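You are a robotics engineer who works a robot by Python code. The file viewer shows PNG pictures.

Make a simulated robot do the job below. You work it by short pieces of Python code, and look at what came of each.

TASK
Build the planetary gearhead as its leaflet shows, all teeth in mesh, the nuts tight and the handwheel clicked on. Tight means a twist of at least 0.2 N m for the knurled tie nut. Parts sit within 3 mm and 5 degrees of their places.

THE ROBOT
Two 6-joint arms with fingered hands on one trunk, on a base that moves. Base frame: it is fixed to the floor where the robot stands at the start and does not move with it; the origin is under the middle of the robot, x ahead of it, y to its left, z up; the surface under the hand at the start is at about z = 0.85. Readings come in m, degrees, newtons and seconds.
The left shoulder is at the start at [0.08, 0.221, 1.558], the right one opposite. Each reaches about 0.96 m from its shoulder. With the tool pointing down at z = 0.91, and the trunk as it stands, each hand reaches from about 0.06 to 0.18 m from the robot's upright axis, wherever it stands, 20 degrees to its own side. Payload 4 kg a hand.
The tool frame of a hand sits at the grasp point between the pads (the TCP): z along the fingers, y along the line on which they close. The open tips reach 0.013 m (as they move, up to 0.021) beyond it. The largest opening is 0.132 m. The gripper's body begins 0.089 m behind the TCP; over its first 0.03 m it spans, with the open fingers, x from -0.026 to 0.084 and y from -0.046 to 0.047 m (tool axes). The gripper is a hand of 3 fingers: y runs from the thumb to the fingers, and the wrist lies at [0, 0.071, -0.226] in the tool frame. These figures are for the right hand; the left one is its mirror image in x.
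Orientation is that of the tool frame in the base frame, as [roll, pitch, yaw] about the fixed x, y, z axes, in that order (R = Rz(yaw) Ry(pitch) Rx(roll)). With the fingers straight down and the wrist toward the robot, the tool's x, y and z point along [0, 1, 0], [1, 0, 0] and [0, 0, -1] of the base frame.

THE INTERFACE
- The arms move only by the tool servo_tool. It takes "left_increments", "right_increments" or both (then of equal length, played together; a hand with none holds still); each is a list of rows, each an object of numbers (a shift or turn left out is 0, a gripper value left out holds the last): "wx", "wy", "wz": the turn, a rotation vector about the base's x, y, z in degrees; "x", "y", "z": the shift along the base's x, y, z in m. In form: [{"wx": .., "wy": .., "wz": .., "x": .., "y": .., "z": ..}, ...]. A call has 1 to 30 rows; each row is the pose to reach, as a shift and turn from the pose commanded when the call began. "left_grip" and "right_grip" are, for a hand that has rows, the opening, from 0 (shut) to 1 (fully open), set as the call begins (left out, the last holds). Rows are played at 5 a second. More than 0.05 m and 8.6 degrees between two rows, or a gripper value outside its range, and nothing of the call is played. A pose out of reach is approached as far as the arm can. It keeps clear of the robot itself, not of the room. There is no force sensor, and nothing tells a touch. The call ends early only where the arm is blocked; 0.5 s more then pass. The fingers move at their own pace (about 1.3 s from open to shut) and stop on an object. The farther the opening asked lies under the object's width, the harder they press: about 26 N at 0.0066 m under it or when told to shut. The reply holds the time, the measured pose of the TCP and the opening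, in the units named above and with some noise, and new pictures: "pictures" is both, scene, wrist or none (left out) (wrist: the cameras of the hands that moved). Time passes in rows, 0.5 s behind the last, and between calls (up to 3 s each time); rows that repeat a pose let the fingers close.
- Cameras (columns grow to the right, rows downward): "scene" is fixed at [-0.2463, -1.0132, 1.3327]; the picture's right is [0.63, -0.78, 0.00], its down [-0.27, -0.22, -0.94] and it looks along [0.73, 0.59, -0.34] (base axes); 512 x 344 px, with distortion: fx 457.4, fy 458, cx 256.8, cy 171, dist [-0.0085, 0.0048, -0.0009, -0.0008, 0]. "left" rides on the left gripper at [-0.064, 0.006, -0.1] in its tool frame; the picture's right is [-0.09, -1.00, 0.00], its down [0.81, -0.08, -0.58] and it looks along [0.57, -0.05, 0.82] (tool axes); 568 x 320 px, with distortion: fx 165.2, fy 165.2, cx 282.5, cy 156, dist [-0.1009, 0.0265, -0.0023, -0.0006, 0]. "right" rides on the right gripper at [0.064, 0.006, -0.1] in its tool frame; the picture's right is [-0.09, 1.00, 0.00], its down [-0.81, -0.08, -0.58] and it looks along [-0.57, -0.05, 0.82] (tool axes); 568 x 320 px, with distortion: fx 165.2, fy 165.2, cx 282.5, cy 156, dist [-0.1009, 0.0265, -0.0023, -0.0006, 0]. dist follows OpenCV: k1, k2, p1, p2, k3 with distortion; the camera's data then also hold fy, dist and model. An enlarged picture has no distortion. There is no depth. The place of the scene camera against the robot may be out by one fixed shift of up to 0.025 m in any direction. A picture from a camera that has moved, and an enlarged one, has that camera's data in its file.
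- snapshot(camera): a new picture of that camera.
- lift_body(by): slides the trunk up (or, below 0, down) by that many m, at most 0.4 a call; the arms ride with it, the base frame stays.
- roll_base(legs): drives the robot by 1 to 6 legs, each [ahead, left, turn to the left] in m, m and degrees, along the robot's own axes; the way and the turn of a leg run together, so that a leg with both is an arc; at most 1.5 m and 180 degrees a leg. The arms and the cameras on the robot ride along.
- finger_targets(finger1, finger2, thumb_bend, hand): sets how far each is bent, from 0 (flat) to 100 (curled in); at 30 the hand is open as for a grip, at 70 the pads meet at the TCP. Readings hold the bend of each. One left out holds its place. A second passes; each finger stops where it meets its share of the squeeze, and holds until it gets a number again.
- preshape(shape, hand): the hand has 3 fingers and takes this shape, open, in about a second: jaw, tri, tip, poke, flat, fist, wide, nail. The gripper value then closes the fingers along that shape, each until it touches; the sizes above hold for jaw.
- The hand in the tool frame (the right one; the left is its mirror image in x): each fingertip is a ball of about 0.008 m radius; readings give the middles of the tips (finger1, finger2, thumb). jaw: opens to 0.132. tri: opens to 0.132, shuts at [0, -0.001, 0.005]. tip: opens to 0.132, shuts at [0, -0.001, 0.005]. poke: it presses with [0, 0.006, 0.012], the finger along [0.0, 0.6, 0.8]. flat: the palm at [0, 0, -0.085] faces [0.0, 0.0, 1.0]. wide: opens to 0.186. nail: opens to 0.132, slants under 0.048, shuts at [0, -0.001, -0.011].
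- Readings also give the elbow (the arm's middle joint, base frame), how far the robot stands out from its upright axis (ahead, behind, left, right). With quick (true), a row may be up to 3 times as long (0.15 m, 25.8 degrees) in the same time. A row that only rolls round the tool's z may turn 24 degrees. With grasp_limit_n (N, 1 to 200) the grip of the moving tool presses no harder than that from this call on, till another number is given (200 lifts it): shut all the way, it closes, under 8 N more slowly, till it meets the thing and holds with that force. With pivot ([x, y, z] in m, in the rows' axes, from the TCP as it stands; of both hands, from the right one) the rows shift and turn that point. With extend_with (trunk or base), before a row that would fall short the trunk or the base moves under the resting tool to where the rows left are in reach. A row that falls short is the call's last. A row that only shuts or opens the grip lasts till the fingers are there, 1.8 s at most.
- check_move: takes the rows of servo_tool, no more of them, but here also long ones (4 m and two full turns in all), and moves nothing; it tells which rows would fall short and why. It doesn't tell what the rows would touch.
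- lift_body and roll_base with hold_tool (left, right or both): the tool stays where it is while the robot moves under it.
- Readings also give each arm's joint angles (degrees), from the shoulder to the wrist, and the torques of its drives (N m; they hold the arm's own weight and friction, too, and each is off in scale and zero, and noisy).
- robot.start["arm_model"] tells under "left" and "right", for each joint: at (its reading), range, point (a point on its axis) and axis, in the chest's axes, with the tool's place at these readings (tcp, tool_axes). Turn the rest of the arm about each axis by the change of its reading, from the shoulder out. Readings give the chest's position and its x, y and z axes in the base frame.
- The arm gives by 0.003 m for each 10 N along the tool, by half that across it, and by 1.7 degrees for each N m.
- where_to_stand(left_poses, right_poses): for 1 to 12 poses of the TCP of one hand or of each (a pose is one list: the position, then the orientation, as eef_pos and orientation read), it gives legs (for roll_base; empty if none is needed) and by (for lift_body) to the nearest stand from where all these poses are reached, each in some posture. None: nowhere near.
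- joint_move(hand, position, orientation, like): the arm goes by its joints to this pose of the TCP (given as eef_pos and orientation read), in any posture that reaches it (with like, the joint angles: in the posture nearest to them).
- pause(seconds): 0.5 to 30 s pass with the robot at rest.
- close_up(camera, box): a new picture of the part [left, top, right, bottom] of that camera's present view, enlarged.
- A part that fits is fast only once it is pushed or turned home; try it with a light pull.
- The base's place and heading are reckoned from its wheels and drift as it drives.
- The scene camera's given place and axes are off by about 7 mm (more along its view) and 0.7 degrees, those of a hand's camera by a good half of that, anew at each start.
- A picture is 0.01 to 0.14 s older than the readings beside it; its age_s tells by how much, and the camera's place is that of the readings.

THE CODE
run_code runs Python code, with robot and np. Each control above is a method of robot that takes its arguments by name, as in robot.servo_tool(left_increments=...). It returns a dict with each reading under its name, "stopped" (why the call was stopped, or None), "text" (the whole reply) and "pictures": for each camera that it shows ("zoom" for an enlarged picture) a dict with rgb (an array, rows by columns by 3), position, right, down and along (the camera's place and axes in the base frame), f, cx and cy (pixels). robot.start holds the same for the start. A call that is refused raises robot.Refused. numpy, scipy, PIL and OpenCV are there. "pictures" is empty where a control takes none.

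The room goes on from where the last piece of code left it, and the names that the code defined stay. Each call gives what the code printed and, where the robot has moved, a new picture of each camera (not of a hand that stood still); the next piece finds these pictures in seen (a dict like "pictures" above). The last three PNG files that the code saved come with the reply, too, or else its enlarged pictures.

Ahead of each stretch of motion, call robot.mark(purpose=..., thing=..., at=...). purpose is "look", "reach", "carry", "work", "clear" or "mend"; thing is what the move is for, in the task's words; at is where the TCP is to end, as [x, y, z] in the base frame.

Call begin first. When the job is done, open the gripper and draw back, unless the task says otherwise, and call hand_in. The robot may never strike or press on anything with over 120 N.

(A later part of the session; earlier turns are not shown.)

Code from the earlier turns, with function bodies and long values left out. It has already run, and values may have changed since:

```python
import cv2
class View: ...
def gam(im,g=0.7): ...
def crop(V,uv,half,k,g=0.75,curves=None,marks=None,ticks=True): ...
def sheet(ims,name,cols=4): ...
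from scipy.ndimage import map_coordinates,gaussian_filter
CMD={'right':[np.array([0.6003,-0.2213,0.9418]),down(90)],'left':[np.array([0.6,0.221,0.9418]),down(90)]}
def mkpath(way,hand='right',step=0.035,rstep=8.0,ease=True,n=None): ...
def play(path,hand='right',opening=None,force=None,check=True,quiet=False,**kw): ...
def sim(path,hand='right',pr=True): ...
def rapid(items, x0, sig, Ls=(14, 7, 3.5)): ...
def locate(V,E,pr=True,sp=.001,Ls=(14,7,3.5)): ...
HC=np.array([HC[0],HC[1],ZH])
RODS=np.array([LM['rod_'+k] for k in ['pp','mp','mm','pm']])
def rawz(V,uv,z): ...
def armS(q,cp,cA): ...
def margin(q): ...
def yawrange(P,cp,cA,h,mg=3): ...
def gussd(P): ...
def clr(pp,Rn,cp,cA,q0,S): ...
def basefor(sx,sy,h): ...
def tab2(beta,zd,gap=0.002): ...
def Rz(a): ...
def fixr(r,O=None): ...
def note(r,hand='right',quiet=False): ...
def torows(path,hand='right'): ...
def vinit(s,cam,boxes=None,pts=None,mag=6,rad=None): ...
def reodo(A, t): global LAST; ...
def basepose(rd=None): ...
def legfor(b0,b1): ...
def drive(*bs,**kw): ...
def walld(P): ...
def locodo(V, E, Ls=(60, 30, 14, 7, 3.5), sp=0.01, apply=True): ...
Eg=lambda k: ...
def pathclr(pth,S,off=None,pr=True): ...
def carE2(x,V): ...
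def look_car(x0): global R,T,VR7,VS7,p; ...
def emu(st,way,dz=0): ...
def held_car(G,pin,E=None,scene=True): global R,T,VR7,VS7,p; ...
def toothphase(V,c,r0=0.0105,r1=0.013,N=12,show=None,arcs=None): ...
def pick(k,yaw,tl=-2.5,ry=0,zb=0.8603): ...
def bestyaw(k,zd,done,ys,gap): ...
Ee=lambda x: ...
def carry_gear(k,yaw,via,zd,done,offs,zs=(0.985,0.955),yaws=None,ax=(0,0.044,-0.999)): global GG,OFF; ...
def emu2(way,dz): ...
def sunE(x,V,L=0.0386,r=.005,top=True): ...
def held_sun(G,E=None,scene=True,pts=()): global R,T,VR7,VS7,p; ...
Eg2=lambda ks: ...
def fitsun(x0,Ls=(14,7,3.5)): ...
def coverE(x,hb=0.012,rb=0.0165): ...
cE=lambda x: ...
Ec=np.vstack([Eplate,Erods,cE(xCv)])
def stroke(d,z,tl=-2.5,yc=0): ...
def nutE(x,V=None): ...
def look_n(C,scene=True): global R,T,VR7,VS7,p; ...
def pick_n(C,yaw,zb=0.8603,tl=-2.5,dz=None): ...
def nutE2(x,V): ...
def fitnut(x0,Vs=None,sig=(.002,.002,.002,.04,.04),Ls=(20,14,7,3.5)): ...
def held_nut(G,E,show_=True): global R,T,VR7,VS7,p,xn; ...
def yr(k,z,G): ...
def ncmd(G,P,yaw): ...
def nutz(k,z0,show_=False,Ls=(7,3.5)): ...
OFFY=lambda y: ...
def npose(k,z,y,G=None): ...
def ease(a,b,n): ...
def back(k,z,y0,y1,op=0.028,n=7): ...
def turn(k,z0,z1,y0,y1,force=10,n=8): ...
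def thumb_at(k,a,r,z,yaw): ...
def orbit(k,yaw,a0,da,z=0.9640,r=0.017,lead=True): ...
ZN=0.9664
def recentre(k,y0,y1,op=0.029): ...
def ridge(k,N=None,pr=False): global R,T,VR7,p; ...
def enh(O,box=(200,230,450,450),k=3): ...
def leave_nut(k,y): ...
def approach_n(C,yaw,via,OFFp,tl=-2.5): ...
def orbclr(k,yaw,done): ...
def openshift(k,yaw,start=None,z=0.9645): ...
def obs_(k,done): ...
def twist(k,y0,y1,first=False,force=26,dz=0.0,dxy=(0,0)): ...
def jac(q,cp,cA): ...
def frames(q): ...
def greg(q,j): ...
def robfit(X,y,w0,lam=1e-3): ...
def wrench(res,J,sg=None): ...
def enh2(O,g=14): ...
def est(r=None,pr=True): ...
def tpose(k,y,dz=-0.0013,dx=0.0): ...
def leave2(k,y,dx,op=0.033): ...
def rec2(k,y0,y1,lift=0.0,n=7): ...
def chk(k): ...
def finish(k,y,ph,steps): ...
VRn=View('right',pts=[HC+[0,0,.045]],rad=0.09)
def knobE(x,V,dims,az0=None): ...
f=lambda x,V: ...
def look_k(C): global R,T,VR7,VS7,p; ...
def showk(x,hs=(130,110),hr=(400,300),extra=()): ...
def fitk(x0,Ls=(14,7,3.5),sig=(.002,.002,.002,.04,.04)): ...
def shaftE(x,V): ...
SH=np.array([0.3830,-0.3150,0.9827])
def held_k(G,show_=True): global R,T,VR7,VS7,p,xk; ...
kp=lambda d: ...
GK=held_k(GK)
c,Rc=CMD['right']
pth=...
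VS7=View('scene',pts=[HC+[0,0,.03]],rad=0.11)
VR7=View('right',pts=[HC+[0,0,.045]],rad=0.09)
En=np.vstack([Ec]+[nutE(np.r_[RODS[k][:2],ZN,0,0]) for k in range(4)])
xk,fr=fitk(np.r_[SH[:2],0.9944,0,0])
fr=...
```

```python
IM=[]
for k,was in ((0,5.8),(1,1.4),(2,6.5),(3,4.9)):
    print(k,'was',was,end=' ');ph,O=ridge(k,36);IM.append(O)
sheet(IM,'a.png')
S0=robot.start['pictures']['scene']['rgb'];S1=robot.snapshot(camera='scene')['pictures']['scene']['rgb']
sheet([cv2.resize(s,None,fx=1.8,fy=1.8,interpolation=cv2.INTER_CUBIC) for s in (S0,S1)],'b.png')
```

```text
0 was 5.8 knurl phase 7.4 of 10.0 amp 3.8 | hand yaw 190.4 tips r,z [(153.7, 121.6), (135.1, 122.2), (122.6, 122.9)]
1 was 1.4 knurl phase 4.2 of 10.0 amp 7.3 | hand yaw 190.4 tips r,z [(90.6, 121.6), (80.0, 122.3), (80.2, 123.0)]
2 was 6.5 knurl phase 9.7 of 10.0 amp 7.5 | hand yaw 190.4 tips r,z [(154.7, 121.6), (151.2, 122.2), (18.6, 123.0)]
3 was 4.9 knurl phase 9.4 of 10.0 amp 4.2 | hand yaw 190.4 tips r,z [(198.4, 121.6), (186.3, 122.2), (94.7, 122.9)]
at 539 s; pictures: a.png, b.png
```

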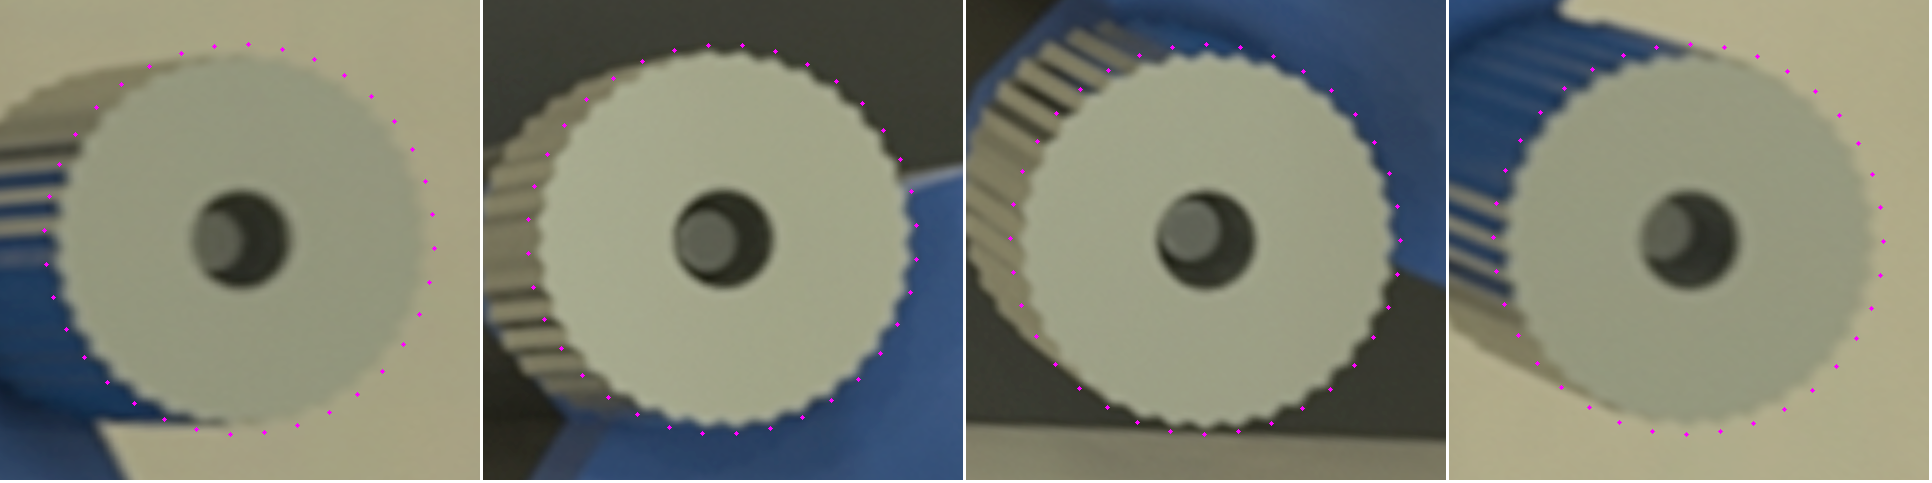

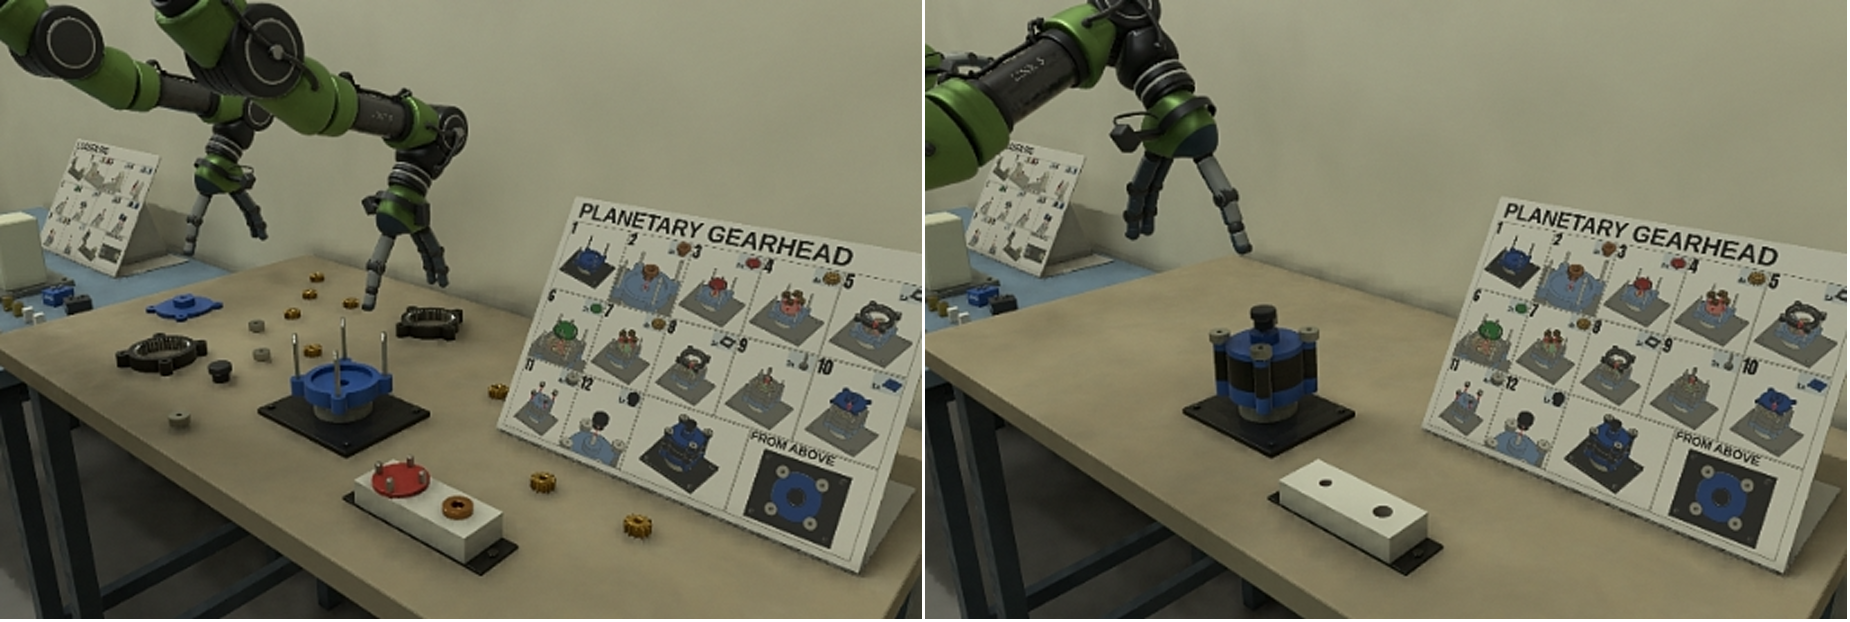

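```python
def phaseV(V,k,N=36):
    x,fr,sd=rapid([(V,lambda x:(nutE(np.r_[x,ZN,0,0]),None))],RODS[k][:2],[.001,.001],Ls=(14,7,3.5));c=np.r_[x,ZN]
    a=np.radians(np.arange(0,360,.5));rs=np.linspace(.0116,.0123,4);P=np.array([[np.r_[c[:2]+r*np.array([np.cos(t),np.sin(t)]),c[2]] for t in a] for r in rs]).reshape(-1,3)
    uv=V.proj(P).reshape(4,720,2).astype(np.float32);I=cv2.remap(V.img,uv[...,0],uv[...,1],cv2.INTER_CUBIC).astype(float).mean(0)
    uv0=V.proj(np.c_[c[0]+.0098*np.cos(a),c[1]+.0098*np.sin(a),0*a+c[2]]).astype(np.float32)[None];I0=cv2.remap(V.img,uv0[...,0],uv0[...,1],cv2.INTER_CUBIC)[0].astype(float)
    d=-np.linalg.norm(I-np.median(I0,0),axis=1);d=np.clip(d-gaussian_filter(d,10,mode='wrap'),-20,20);e=d*np.exp(1j*N*a)
    f_=lambda z:(round(np.degrees(np.angle(z))/N%10,1).item(),round(abs(z),1).item())
    return f_(e.mean()),[f_(s.mean()) for s in e.reshape(8,-1)],gam(V.ortho(c,0.016,400),.8)
IM=[]
for nm,V in (('t520',VRn),('t539',VR7)):
    for k in range(4):
        a_,b_,O=phaseV(V,k);IM.append(O);print(nm,k,a_,b_)
sheet(IM,'a.png')
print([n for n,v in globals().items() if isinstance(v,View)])
```

```text
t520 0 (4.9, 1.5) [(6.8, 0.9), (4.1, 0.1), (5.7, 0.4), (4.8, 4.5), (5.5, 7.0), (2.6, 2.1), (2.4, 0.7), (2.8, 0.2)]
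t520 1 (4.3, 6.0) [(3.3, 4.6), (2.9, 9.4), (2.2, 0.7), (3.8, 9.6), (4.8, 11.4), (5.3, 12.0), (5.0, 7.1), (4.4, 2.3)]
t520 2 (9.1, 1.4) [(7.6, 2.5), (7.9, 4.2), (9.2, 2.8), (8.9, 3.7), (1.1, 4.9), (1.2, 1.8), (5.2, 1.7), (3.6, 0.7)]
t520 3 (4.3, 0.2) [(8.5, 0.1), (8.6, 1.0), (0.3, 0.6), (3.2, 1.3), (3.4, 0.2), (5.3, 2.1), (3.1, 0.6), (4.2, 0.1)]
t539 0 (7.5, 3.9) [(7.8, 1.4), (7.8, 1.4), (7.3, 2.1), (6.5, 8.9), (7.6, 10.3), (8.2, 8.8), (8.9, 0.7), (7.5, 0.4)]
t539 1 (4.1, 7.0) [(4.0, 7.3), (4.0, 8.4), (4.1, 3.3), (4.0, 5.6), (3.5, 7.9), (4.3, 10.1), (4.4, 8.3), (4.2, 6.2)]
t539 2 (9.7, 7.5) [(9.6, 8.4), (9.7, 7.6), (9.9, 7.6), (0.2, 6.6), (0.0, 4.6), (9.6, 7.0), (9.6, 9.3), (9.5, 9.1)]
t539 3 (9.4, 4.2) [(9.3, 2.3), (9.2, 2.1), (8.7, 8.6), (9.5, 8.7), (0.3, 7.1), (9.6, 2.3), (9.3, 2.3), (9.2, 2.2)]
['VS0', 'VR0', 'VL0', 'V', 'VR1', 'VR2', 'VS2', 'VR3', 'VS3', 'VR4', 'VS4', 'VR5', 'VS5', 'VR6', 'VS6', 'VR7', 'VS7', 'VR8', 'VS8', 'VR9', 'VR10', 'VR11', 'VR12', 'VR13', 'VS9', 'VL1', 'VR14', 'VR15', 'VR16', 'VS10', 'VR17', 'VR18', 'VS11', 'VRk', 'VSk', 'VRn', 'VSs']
at 539 s; pictures: a.png
```

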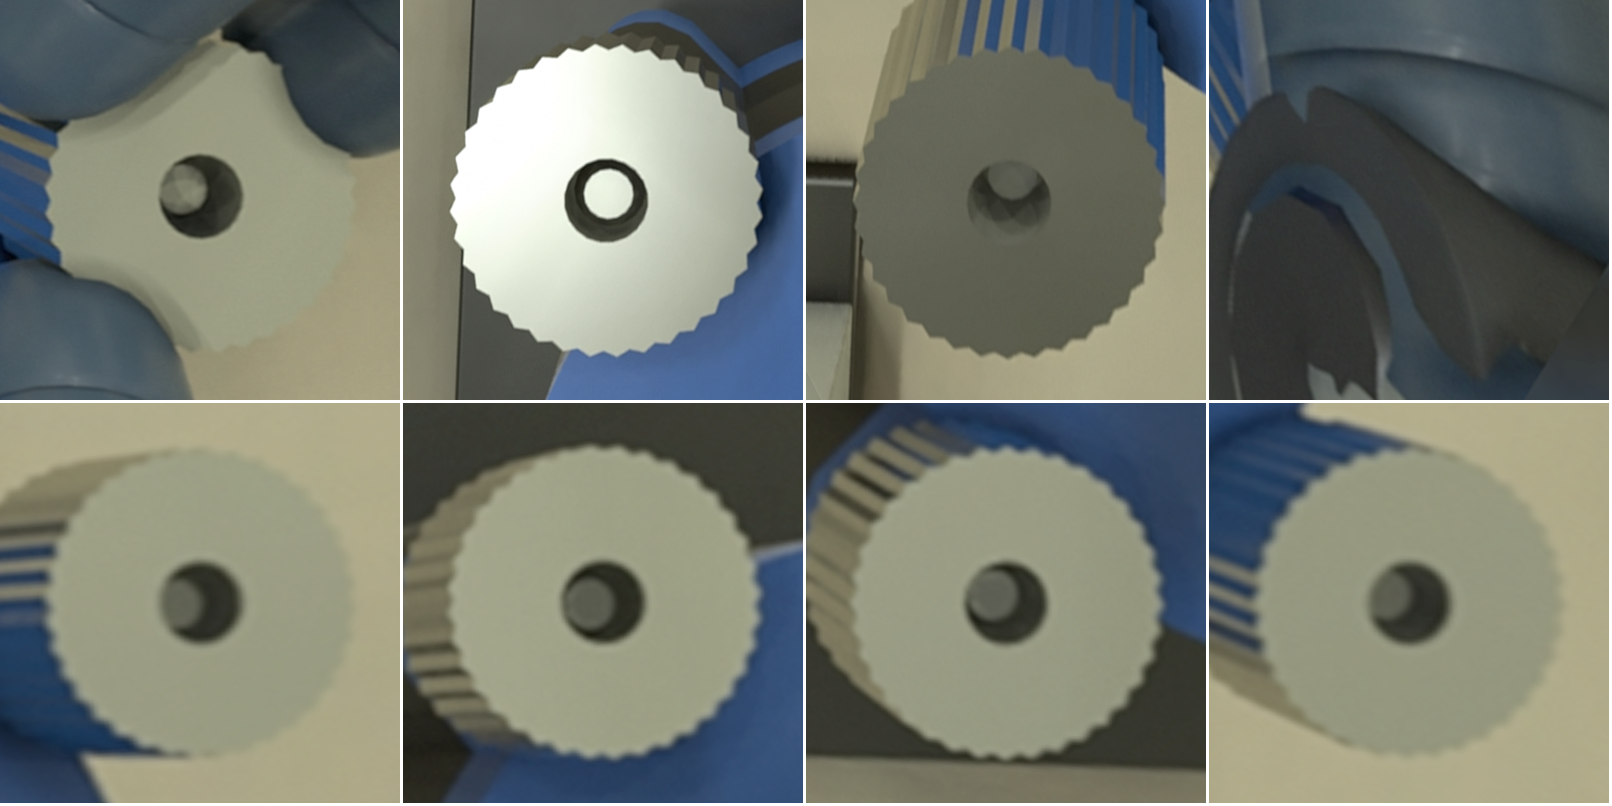

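Request:
hand_in()

```text
Handed in.
```

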